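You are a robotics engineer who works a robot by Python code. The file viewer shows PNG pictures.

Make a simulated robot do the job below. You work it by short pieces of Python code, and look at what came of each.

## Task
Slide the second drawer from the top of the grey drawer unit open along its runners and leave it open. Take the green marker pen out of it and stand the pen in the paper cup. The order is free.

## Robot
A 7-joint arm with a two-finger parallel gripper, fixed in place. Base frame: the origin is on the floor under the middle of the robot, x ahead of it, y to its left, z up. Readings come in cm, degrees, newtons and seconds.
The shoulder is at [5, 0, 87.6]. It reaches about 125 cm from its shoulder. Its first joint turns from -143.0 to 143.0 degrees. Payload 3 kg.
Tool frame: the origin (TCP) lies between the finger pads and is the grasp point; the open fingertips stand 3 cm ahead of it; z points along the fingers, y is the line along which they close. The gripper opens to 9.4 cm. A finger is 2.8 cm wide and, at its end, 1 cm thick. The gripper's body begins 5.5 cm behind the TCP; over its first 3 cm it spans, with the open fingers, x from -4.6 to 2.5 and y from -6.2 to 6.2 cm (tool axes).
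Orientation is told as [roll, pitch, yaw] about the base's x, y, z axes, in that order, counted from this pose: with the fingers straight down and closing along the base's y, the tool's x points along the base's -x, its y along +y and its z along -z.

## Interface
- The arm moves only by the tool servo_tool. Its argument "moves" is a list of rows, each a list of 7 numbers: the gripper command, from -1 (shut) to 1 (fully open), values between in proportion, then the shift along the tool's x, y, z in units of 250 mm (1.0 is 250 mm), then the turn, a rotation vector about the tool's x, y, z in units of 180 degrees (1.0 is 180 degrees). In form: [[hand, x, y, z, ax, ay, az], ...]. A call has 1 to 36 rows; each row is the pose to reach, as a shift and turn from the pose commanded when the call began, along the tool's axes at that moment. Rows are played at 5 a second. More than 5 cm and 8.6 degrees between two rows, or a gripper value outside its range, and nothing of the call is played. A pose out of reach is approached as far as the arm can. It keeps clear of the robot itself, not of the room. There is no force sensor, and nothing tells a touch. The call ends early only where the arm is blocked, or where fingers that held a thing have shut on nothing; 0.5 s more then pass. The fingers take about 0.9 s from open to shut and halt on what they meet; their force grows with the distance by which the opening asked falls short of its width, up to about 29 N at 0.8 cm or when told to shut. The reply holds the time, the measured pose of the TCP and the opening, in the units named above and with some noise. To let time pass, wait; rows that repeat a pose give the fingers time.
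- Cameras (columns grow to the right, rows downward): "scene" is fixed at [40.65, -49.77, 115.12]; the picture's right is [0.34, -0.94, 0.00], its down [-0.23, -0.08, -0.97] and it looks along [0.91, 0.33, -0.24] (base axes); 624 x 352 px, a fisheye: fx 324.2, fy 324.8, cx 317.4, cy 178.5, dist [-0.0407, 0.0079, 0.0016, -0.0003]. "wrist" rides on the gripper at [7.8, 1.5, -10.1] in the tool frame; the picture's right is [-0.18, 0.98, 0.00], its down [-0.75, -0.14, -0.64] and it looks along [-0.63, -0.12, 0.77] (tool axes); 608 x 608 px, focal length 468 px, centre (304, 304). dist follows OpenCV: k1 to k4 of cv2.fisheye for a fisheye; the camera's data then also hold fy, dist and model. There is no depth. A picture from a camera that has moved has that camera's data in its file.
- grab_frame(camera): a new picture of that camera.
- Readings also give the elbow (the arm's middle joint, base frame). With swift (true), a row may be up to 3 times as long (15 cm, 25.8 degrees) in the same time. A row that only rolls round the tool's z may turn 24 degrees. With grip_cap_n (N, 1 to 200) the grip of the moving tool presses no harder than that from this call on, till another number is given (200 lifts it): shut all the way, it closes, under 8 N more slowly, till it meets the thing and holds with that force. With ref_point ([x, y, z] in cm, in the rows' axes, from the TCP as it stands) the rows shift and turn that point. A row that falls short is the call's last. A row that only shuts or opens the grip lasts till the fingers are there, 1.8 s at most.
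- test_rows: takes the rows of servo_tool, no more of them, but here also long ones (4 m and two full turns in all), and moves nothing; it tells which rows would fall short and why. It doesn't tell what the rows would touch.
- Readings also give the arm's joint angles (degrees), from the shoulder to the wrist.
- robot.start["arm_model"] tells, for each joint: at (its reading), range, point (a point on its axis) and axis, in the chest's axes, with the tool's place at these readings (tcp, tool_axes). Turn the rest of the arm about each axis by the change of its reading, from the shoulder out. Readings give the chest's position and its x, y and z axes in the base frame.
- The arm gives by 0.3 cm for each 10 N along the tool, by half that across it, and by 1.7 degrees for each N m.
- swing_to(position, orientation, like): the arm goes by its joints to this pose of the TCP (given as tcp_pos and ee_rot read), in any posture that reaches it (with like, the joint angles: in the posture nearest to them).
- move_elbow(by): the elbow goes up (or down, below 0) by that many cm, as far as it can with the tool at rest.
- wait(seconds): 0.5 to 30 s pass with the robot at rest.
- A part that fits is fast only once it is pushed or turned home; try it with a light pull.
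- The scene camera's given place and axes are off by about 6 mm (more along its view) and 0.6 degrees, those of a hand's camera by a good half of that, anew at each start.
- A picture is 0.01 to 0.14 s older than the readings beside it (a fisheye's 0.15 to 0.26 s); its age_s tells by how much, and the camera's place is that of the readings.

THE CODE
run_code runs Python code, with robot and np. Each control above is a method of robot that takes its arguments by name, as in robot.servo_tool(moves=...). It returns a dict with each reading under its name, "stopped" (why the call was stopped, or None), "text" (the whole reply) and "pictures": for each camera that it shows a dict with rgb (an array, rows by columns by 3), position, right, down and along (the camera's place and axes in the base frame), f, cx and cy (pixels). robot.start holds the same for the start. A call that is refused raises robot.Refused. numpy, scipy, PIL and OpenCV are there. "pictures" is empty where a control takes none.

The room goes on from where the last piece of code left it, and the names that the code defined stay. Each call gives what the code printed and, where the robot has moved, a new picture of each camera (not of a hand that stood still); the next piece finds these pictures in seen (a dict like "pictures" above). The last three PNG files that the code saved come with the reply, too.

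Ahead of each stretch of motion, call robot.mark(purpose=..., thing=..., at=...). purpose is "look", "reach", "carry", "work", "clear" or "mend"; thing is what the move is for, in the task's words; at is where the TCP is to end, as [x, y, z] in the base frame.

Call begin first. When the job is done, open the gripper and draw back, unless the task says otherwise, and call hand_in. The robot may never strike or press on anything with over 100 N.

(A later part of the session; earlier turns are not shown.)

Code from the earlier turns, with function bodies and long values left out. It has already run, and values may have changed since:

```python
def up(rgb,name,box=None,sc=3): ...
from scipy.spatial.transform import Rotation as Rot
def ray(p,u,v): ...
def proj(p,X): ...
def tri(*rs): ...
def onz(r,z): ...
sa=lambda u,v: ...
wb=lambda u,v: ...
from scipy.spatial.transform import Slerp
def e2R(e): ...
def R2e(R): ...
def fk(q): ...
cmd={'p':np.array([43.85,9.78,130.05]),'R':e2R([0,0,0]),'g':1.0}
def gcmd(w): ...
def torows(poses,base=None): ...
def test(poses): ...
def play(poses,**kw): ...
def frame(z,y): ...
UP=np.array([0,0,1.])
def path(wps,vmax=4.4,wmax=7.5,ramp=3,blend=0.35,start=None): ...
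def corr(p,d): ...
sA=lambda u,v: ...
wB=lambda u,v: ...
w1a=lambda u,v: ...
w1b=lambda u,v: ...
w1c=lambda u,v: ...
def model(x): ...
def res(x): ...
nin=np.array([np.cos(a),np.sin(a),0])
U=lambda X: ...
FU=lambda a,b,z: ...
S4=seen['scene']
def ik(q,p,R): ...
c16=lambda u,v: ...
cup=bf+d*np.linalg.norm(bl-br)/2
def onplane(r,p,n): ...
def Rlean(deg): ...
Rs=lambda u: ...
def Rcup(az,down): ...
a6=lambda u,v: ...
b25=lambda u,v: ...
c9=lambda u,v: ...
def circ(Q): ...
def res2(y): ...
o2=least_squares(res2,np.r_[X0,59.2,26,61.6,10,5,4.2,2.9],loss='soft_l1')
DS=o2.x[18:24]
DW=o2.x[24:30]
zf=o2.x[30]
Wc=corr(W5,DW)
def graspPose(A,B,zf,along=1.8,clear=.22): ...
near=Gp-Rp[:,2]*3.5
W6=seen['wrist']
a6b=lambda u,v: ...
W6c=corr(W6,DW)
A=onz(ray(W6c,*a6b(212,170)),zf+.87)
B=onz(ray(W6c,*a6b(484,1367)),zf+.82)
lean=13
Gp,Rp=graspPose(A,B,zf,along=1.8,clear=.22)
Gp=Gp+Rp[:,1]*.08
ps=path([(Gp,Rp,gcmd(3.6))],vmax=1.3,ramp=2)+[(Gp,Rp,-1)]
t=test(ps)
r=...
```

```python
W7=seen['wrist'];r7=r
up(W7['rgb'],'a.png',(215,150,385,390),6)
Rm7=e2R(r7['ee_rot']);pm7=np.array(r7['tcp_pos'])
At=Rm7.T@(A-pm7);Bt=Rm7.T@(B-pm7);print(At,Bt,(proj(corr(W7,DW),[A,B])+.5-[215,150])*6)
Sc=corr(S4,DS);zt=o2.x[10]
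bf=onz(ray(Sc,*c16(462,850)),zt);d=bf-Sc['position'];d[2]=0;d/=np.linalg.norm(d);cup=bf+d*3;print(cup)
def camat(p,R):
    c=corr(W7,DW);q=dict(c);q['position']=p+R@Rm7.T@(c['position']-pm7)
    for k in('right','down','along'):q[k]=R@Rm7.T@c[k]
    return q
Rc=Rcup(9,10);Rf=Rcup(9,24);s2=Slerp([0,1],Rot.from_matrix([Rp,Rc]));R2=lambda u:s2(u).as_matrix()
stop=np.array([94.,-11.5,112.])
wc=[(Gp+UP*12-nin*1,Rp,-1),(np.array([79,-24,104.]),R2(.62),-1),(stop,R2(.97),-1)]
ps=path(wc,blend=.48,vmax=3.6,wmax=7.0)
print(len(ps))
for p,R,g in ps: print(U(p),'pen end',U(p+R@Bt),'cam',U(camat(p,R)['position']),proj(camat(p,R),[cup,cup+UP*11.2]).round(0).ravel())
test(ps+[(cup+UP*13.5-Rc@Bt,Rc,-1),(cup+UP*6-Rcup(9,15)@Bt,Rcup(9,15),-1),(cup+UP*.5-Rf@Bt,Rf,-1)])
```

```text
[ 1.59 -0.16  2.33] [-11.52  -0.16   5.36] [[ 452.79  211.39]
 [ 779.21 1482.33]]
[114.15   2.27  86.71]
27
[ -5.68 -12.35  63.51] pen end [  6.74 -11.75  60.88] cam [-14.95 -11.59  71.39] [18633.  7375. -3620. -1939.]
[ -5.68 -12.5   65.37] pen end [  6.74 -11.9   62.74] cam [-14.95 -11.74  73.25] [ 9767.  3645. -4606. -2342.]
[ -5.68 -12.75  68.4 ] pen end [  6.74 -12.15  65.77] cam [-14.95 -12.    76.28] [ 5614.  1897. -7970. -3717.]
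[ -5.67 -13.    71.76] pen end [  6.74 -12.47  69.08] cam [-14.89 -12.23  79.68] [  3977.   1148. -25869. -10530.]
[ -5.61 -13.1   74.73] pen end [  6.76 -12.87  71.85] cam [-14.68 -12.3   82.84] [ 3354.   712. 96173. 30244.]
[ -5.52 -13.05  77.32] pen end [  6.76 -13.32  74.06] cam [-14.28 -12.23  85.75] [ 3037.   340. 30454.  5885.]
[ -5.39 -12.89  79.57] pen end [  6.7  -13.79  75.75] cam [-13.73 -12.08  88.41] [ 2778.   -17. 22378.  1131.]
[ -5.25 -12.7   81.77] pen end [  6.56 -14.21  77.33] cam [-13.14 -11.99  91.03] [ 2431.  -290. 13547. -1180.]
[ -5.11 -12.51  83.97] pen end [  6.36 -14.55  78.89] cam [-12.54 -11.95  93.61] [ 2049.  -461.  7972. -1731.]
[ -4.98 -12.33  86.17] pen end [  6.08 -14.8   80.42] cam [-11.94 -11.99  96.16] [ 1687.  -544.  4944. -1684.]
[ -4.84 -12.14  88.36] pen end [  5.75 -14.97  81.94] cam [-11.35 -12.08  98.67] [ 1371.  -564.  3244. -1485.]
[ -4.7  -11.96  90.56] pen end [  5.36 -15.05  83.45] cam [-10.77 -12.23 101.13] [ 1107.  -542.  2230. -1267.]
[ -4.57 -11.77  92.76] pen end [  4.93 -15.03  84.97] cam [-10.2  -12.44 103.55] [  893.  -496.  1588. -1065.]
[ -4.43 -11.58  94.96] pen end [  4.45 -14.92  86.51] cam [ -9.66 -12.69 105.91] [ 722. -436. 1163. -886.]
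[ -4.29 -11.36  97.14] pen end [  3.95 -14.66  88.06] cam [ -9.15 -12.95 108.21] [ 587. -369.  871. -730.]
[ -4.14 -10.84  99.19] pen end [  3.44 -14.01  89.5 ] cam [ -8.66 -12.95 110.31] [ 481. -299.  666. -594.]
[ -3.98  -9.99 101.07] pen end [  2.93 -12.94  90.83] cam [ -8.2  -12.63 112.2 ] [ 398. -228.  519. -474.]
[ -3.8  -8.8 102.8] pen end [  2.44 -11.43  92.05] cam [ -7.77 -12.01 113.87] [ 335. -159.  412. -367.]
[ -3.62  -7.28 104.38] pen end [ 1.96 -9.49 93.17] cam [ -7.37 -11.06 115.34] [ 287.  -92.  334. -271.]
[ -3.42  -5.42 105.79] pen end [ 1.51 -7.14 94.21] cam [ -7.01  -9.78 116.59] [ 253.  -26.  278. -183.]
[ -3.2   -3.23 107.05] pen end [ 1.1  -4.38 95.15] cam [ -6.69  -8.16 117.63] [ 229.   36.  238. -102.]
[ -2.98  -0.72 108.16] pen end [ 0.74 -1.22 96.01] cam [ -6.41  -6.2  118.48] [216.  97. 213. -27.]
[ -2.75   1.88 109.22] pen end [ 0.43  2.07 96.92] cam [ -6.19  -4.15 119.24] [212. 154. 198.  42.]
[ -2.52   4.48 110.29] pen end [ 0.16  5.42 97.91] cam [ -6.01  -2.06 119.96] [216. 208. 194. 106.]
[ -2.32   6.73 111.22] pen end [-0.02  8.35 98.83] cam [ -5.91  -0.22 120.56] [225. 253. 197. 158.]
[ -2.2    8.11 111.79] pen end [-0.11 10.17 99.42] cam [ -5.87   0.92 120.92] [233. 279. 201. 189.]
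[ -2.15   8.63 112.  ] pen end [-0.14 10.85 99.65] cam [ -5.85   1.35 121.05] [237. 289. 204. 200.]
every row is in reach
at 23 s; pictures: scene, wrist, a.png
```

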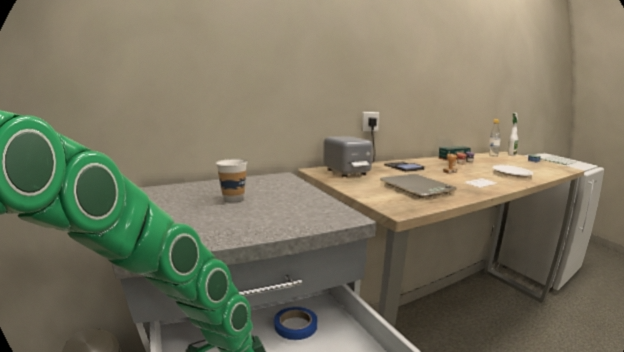

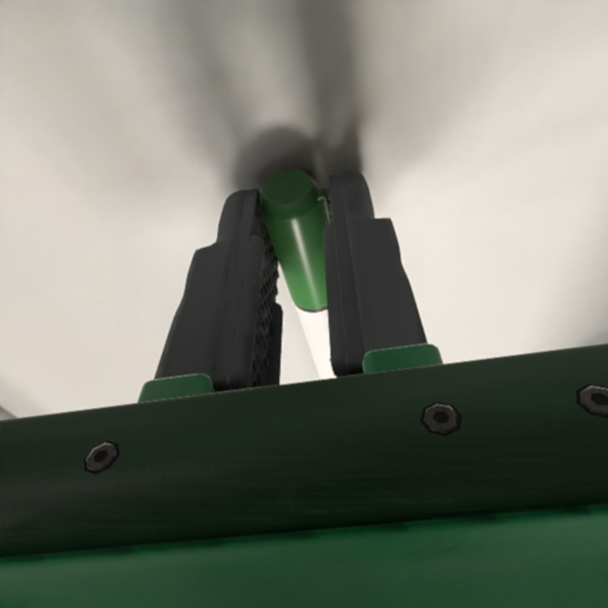

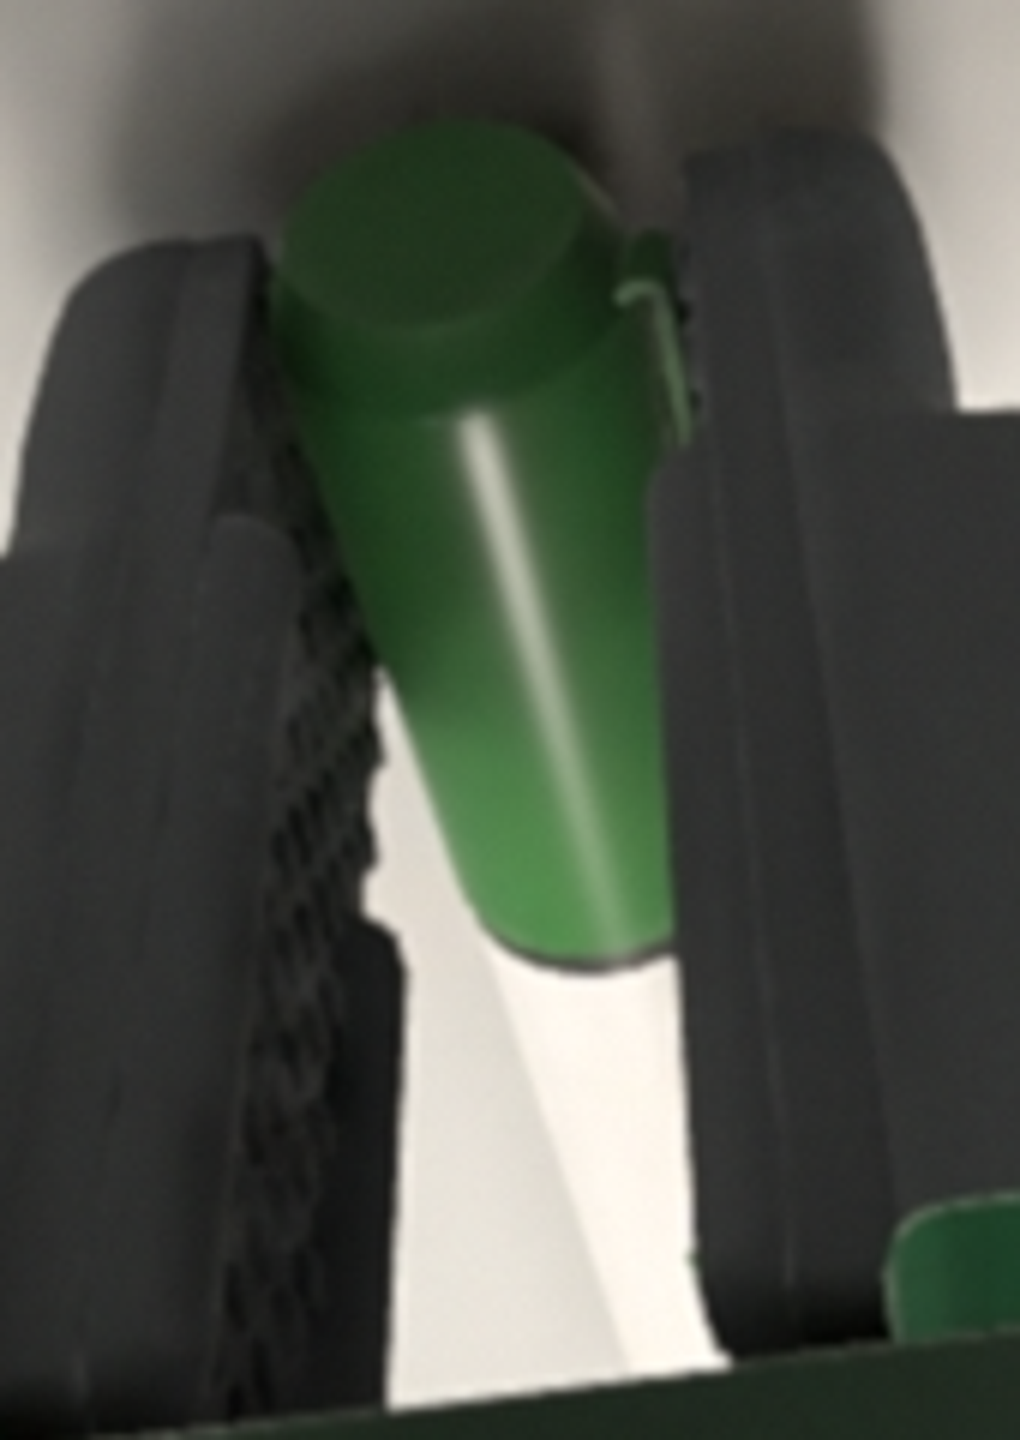

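```python
stop=FU(0.5,5,111.5)
print(proj(camat(stop,Rc),[cup,cup+UP*11.2]))
wc=[(Gp+UP*12-nin*1,Rp,-1),(FU(-3,-11,104),R2(.62),-1),(stop,Rc,-1)]
ps=path(wc,blend=.48,vmax=3.6,wmax=7.0)
t=test(ps+[(cup+UP*13.5-Rc@Bt,Rc,-1),(cup+UP*6-Rcup(9,15)@Bt,Rcup(9,15),-1),(cup+UP*.5-Rf@Bt,Rf,-1)])
if 'every row' in t['text']:
    robot.mark(purpose='carry',thing='green marker pen',at=list(map(float,stop)))
    r=play(ps)
```

```text
[[200.07 296.41]
 [153.59 210.48]]
every row is in reach
time_s: 29.3
tcp_pos: [93.32, -16.01, 111.55]
ee_rot: [-0.3, 79.9, -171.1]
gripper_width: 1.96
joint angles: [-4.3, 13.5, 21.7, 19.3, 105.7, 8.4, 31.6]
elbow: [46.02, -18.46, 128.65]
joints allow a turn about the tool's z of: [140.0, -230.0]
chest position: [-0.03, -0.03, 96.04]
chest axes: [[1.0, -0.0002, -0.0001], [0.0002, 1.0, 0.0], [0.0001, 0.0, 1.0]]
at 29 s; pictures: scene, wrist
```

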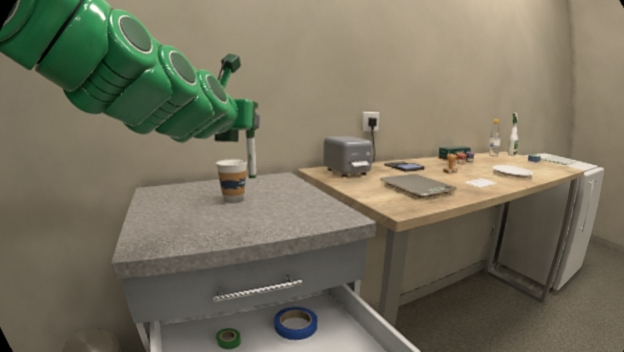

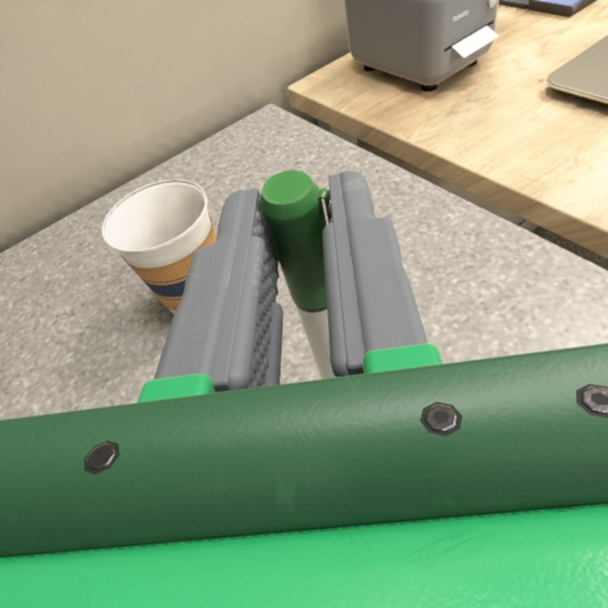

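```python
W8=seen['wrist'];S8=seen['scene'];r8=r
Savg8=np.mean([robot.grab_frame(camera='scene')['pictures']['scene']['rgb'].astype(float) for i in range(5)],0)
up(W8['rgb'],'a.png',(90,165,230,325),7)
up(Savg8,'b.png',(205,90,285,210),10)
Rm8=e2R(r8['ee_rot']);pm8=np.array(r8['tcp_pos'])
print((proj(Sc,[pm8+Rm8@At,pm8+Rm8@Bt])+.5-[205,90])*10)
Q=model(o2.x[:30]);print(proj(corr(W8,DW),Q['BR']))
```

```text
[[439.61 228.28]
 [469.37 866.4 ]]
[[270.89 105.38]]
at 29 s; pictures: a.png, b.png
```

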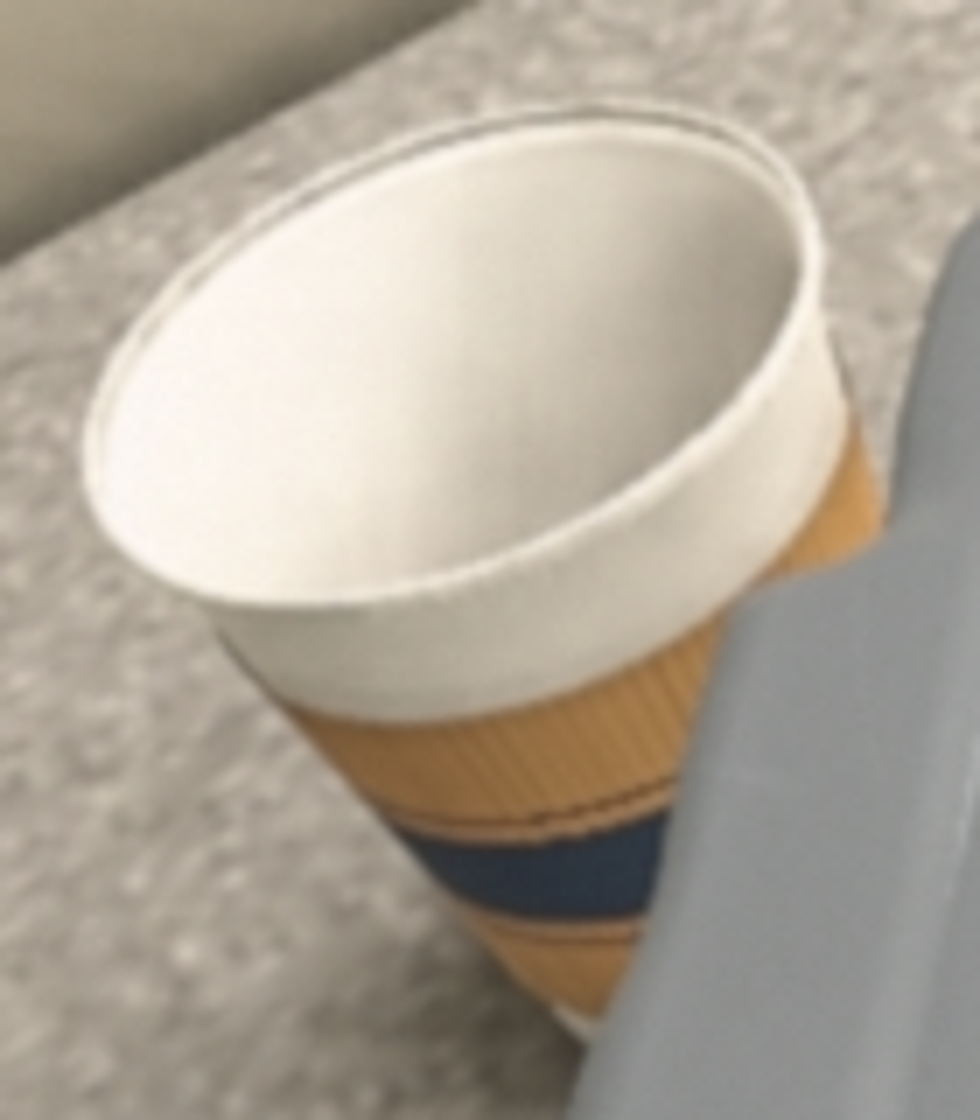

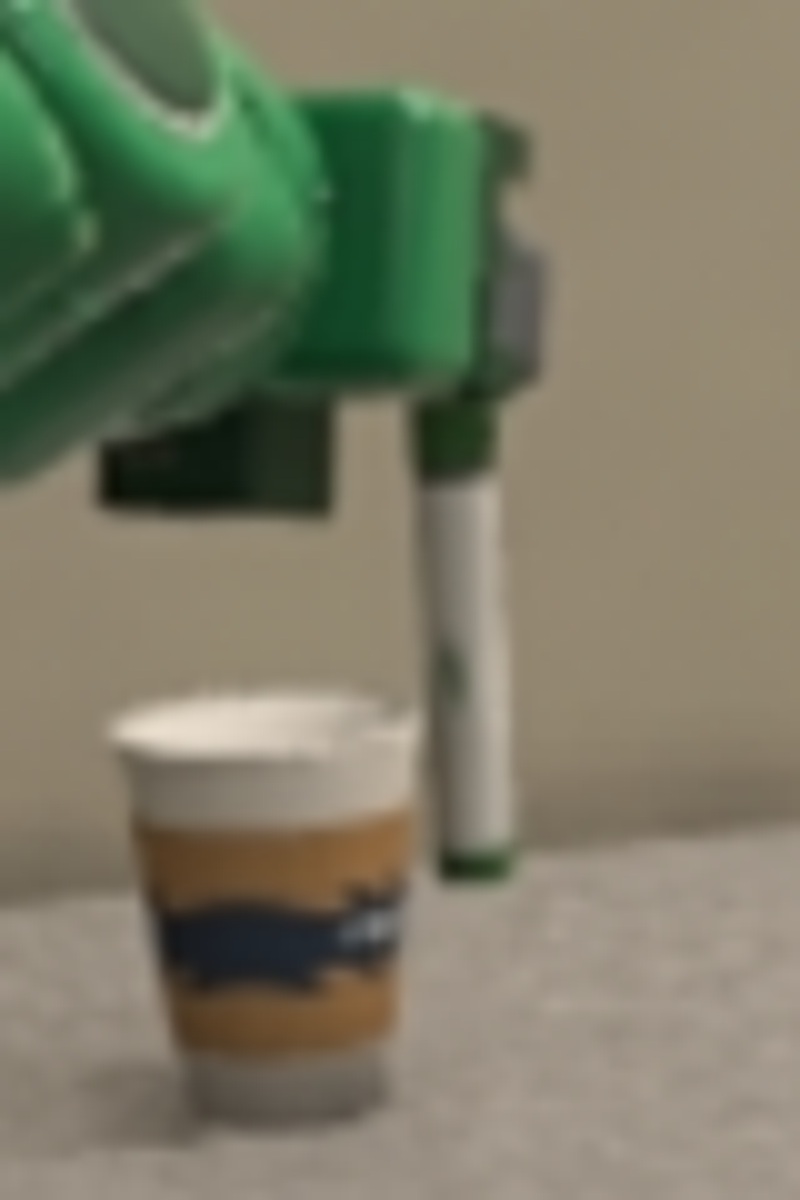

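```python
a7=lambda u,v:(90+u/7-.5,165+v/7-.5);W8c=corr(W8,DW)
rimW=[a7(*u) for u in [(90,470),(120,350),(250,222),(420,133),(600,103),(740,135),(812,240),(770,365),(640,485),(480,570),(300,603),(150,565)]]
for z in (96.5,97,97.5,98,98.5):
    c=circ([onz(ray(W8c,*u),z) for u in rimW]);C=np.r_[c[:2],z]
    print(z,c,(proj(Sc,C)[0]+.5-[205,150])*16,'seen (427,202)', onplane(ray(Sc,*c16(462,850)),C-d*3,d)[2].round(2))
```

```text
96.5 [115.9    3.34   4.81] [432.61 251.31] seen (427,202) 86.04
97 [115.26   2.88   4.71] [432.17 232.72] seen (427,202) 86.3
97.5 [114.62   2.42   4.61] [431.73 213.79] seen (427,202) 86.55
98 [113.98   1.96   4.51] [431.29 194.51] seen (427,202) 86.81
98.5 [113.34   1.5    4.41] [430.86 174.86] seen (427,202) 87.06
at 29 s; pictures: none, as the robot has not moved
```

```python
cup=np.array([114.2,2.15,86.7]);az=9;f=np.array([np.cos(np.radians(az)),np.sin(np.radians(az)),0])
Be=Bt+(Bt-At)/np.linalg.norm(Bt-At)*.12+[0,.12,0]
def penpose(off,h,down):
    R=Rcup(az,down);return (cup+f*off+UP*h-R@Be,R,-1)
w1=[penpose(0,13.8,10),penpose(.2,5,18),penpose(.5,.72,24)]
ps=path(w1,blend=.42,vmax=2.4,wmax=5,ramp=5)
for p,R,g in ps: print(p+R@Be-cup)
t=test(ps)
if 'every row' in t['text']:
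    robot.mark(purpose='carry',thing='green marker pen into the paper cup',at=list(map(float,w1[-1][0])))
    r=play(ps);print(w1[-1][0],R2e(w1[-1][1]))
    Rm=e2R(r['ee_rot']);pm=np.array(r['tcp_pos']);print('pen end',pm+Rm@Be-cup)
    up(robot.grab_frame(camera='scene')['pictures']['scene']['rgb'],'a.png',(185,110,285,215),9)
```

```text
[-17.47 -17.34  12.42]
[-16.93 -16.81  12.46]
[-16.07 -15.95  12.53]
[-14.87 -14.76  12.63]
[-13.33 -13.24  12.75]
[-11.66 -11.58  12.88]
[-10.    -9.92  13.01]
[-8.33 -8.27 13.14]
[-6.66 -6.61 13.27]
[-5.   -4.96 13.41]
[-3.33 -3.3  13.54]
[-1.74 -1.73 13.54]
[-0.62 -0.63 12.81]
[-0.02 -0.07 11.26]
[0.11 0.02 8.99]
[0.16 0.03 6.62]
[0.25 0.04 4.48]
[0.35 0.05 2.85]
[0.43 0.07 1.69]
[0.48 0.08 0.98]
[0.49 0.08 0.72]
would fall short: row 20, 21 (row 20: the arm can't take that pose from this posture; short by 0.8 cm and 1.0 degrees; no clear posture reaches the last pose from here; it does with the tool turned by [2.0, -15.0, 0.0] degrees about the base axes)
at 29 s; pictures: scene, wrist
```

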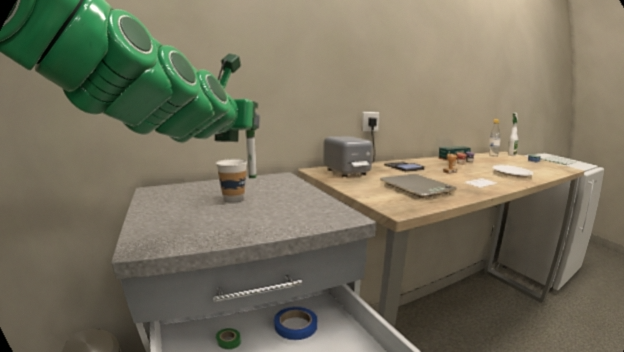

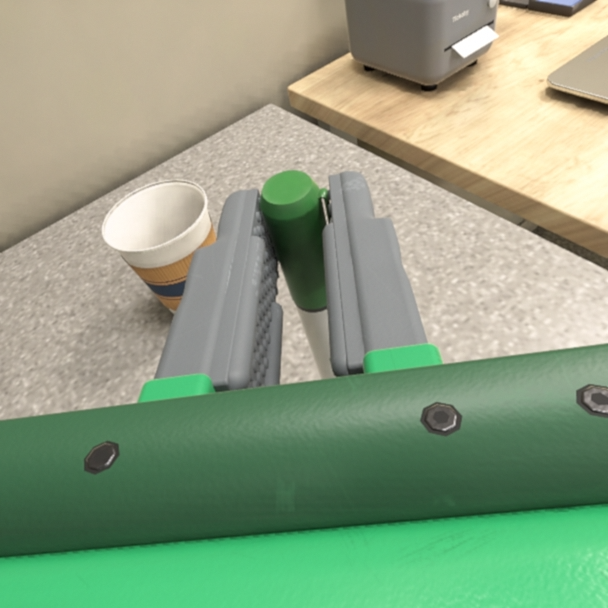

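```python
for az in (3,6,9,12):
  f=np.array([np.cos(np.radians(az)),np.sin(np.radians(az)),0])
  for dn in (21,22.5,24):
    w1=[penpose(0,13.8,10),penpose(.2,5,17),penpose(.5,.72,dn)]
    print(az,dn,end=' ');t=test(path(w1,blend=.42,vmax=2.4,wmax=5,ramp=5))
```

```text
3 21 every row is in reach
3 22.5 every row is in reach
3 24 would fall short: row 20, 21 (row 20: joint 7 at its end (1 is at the shoulder); short by 0.4 cm and 1.0 degrees; no clear posture reaches the last pose from here; it does with the tool turned by [5.0, -10.0, 10.0] degrees about the base axes)
6 21 every row is in reach
6 22.5 every row is in reach
6 24 would fall short: row 20, 21 (row 20: the arm can't take that pose from this posture; short by 0.4 cm and 1.0 degrees; no clear posture reaches the last pose from here; it does with the tool turned by [5.0, -10.0, 10.0] degrees about the base axes)
9 21 every row is in reach
9 22.5 every row is in reach
9 24 would fall short: row 20, 21 (row 20: the arm can't take that pose from this posture; short by 0.7 cm and 1.0 degrees; no clear posture reaches the last pose from here; it does with the tool turned by [2.0, -15.0, 0.0] degrees about the base axes)
12 21 every row is in reach
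12 22.5 every row is in reach
12 24 would fall short: row 19, 20, 21 (row 19: the arm can't take that pose from this posture; short by 0.3 cm and 0.0 degrees; no clear posture reaches the last pose from here; it does with the tool turned by [3.0, -15.0, 0.0] degrees about the base axes)
at 29 s; pictures: scene, wrist
```

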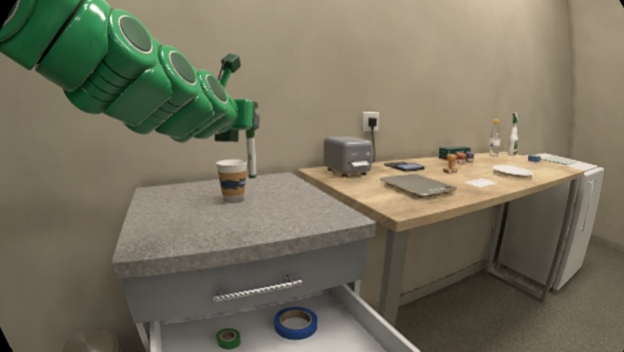

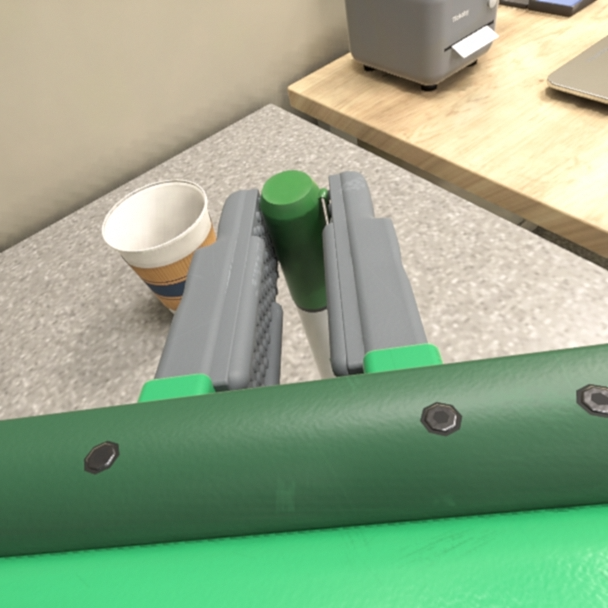

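```python
az=7;f=np.array([np.cos(np.radians(az)),np.sin(np.radians(az)),0])
w1=[penpose(0,13.8,10),penpose(.2,5,17),penpose(.6,.72,21.8)]
ps=path(w1,blend=.42,vmax=2.4,wmax=5,ramp=5)
t=test(ps)
if 'every row' in t['text']:
    robot.mark(purpose='carry',thing='green marker pen into the paper cup',at=list(map(float,w1[-1][0])))
    r=play(ps);print(w1[-1][0],R2e(w1[-1][1]))
    Rm=e2R(r['ee_rot']);pm=np.array(r['tcp_pos']);print('pen end',pm+Rm@Be-cup)
    up(robot.grab_frame(camera='scene')['pictures']['scene']['rgb'],'a.png',(185,110,285,215),9)
```

```text
every row is in reach
time_s: 34.5
tcp_pos: [114.07, 2.16, 100.28]
ee_rot: [1.0, 68.2, -172.2]
gripper_width: 1.96
joint angles: [-6.8, 30.2, 5.2, -1.7, 19.6, 10.0, 158.7]
elbow: [65.13, 0.41, 108.26]
joints allow a turn about the tool's z of: [10.0, -340.0]
chest position: [-0.03, -0.03, 96.04]
chest axes: [[1.0, -0.0002, -0.0001], [0.0002, 1.0, 0.0], [0.0001, 0.0, 1.0]]
[114.13   2.1  100.23] [   0.    68.2 -173. ]
pen end [0.55 0.05 0.77]
at 35 s; pictures: scene, wrist, a.png
```

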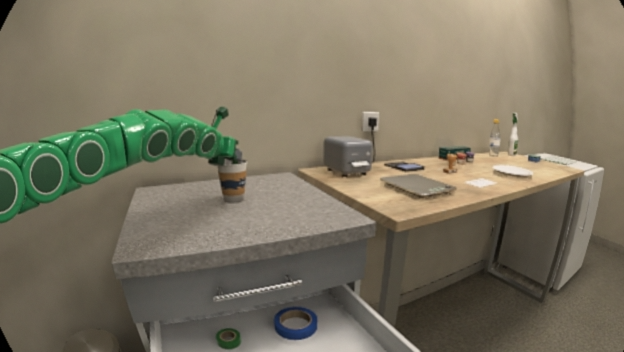

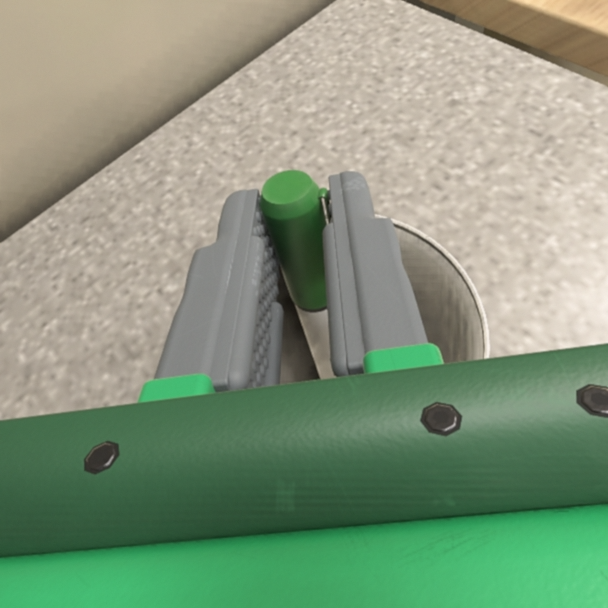

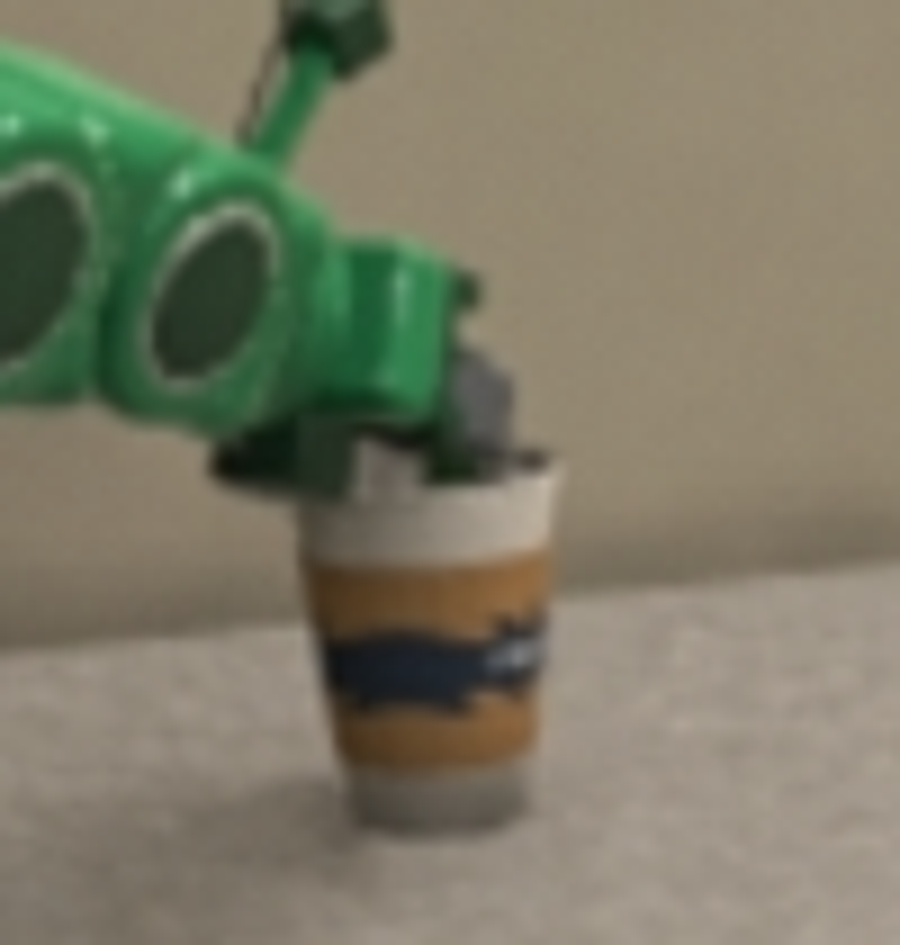

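```python
W9c=corr(seen['wrist'],DW)
rad=[np.linalg.norm((onz(ray(W9c,*u),97.8)-cup)[:2]) for u in [(385,217),(430,238),(468,281),(486,330)]];print(np.round(rad,2))
pf,Rf=cmd['p'].copy(),cmd['R'].copy()
g3=gcmd(3.0)
out1=pf-f*3.5+UP*3.2;out2=pf-f*16+UP*11
ps=[(pf,Rf,gcmd(2.5)),(pf,Rf,g3)]+path([(out1,Rcup(az,20),g3),(out2,Rcup(az+3,18),1.0)],start=(pf,Rf,g3),vmax=2.6,ramp=3)
t=test(ps)
if 'every row' in t['text'] and abs(np.mean(rad)-4.55)<.5:
    robot.mark(purpose='clear',thing='green marker pen in the paper cup',at=list(map(float,out2)))
    r=play(ps)
    up(robot.grab_frame(camera='scene')['pictures']['scene']['rgb'],'a.png',(185,110,285,215),9)
```

```text
[4.56 4.77 4.92 5.09]
every row is in reach
time_s: 38.3
tcp_pos: [98.27, 0.11, 111.22]
ee_rot: [0.1, 71.8, -169.9]
gripper_width: 9.18
joint angles: [43.1, 14.0, -30.1, 12.8, 125.3, 5.9, 91.4]
elbow: [50.47, -1.04, 127.03]
joints allow a turn about the tool's z of: [130.0, -290.0]
chest position: [-0.03, -0.03, 96.04]
chest axes: [[1.0, -0.0002, -0.0001], [0.0002, 1.0, 0.0], [0.0001, 0.0, 1.0]]
at 38 s; pictures: scene, wrist, a.png
```

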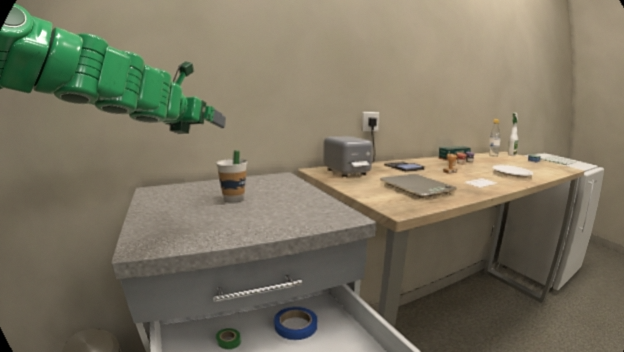

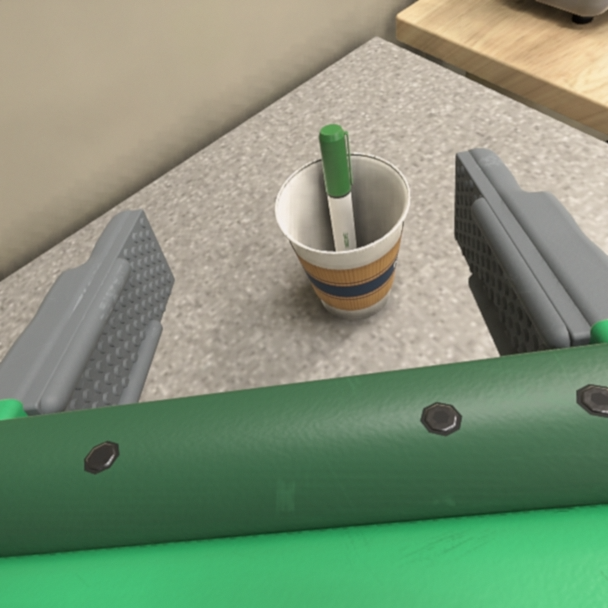

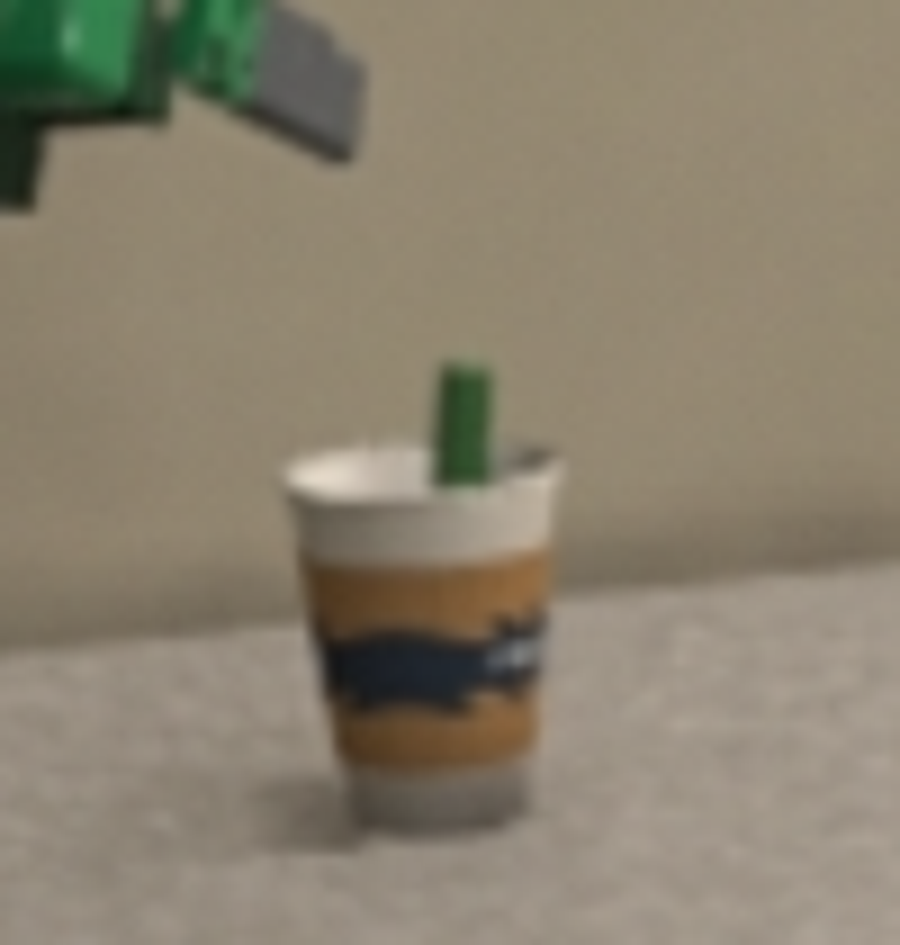

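```python
import time
time.sleep(3)
w=robot.grab_frame(camera='wrist');sc=robot.grab_frame(camera='scene')
up(w['pictures']['wrist']['rgb'],'a.png',None,1);up(sc['pictures']['scene']['rgb'],'b.png',None,2)
print(w['text'])
```

```text
taken
at 38 s; pictures: a.png, b.png
```

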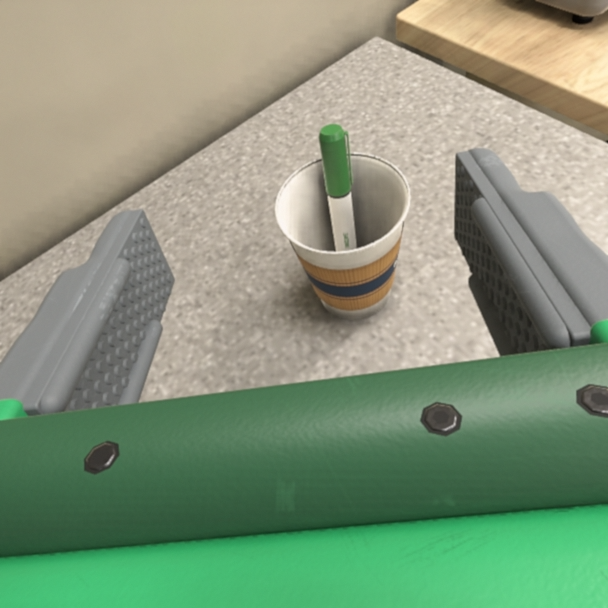

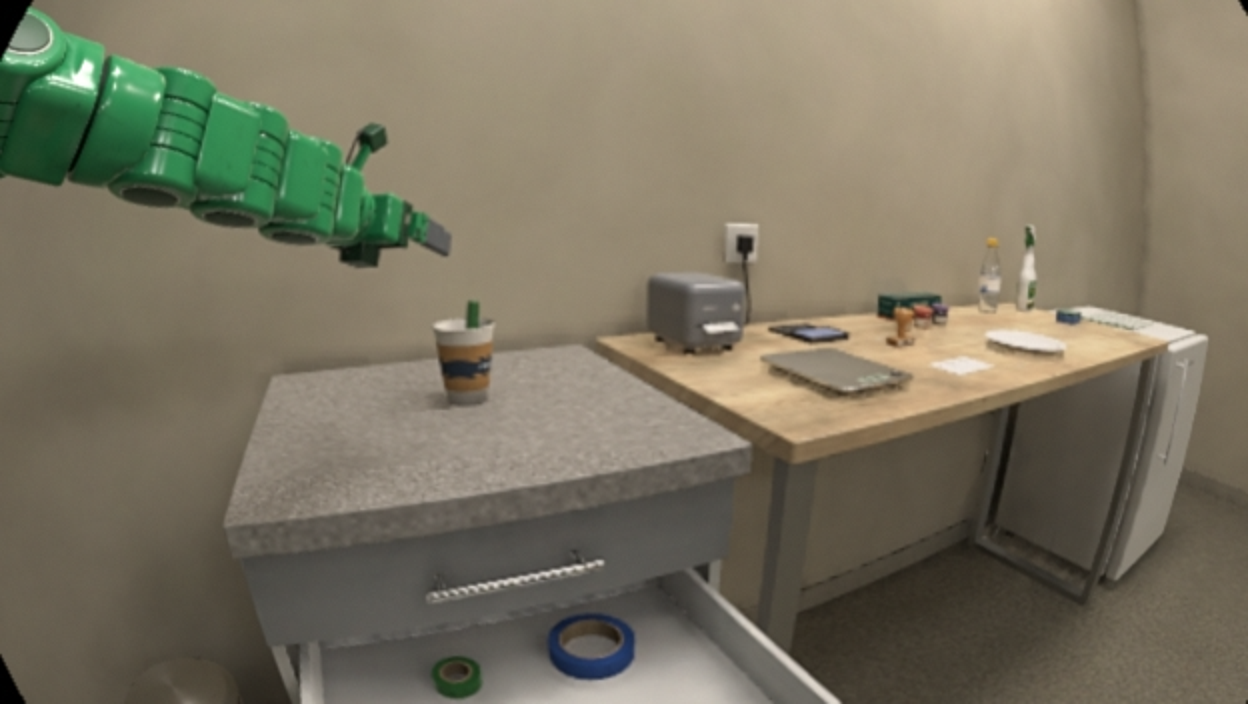

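Request:
hand_in()

```text
Handed in.
```

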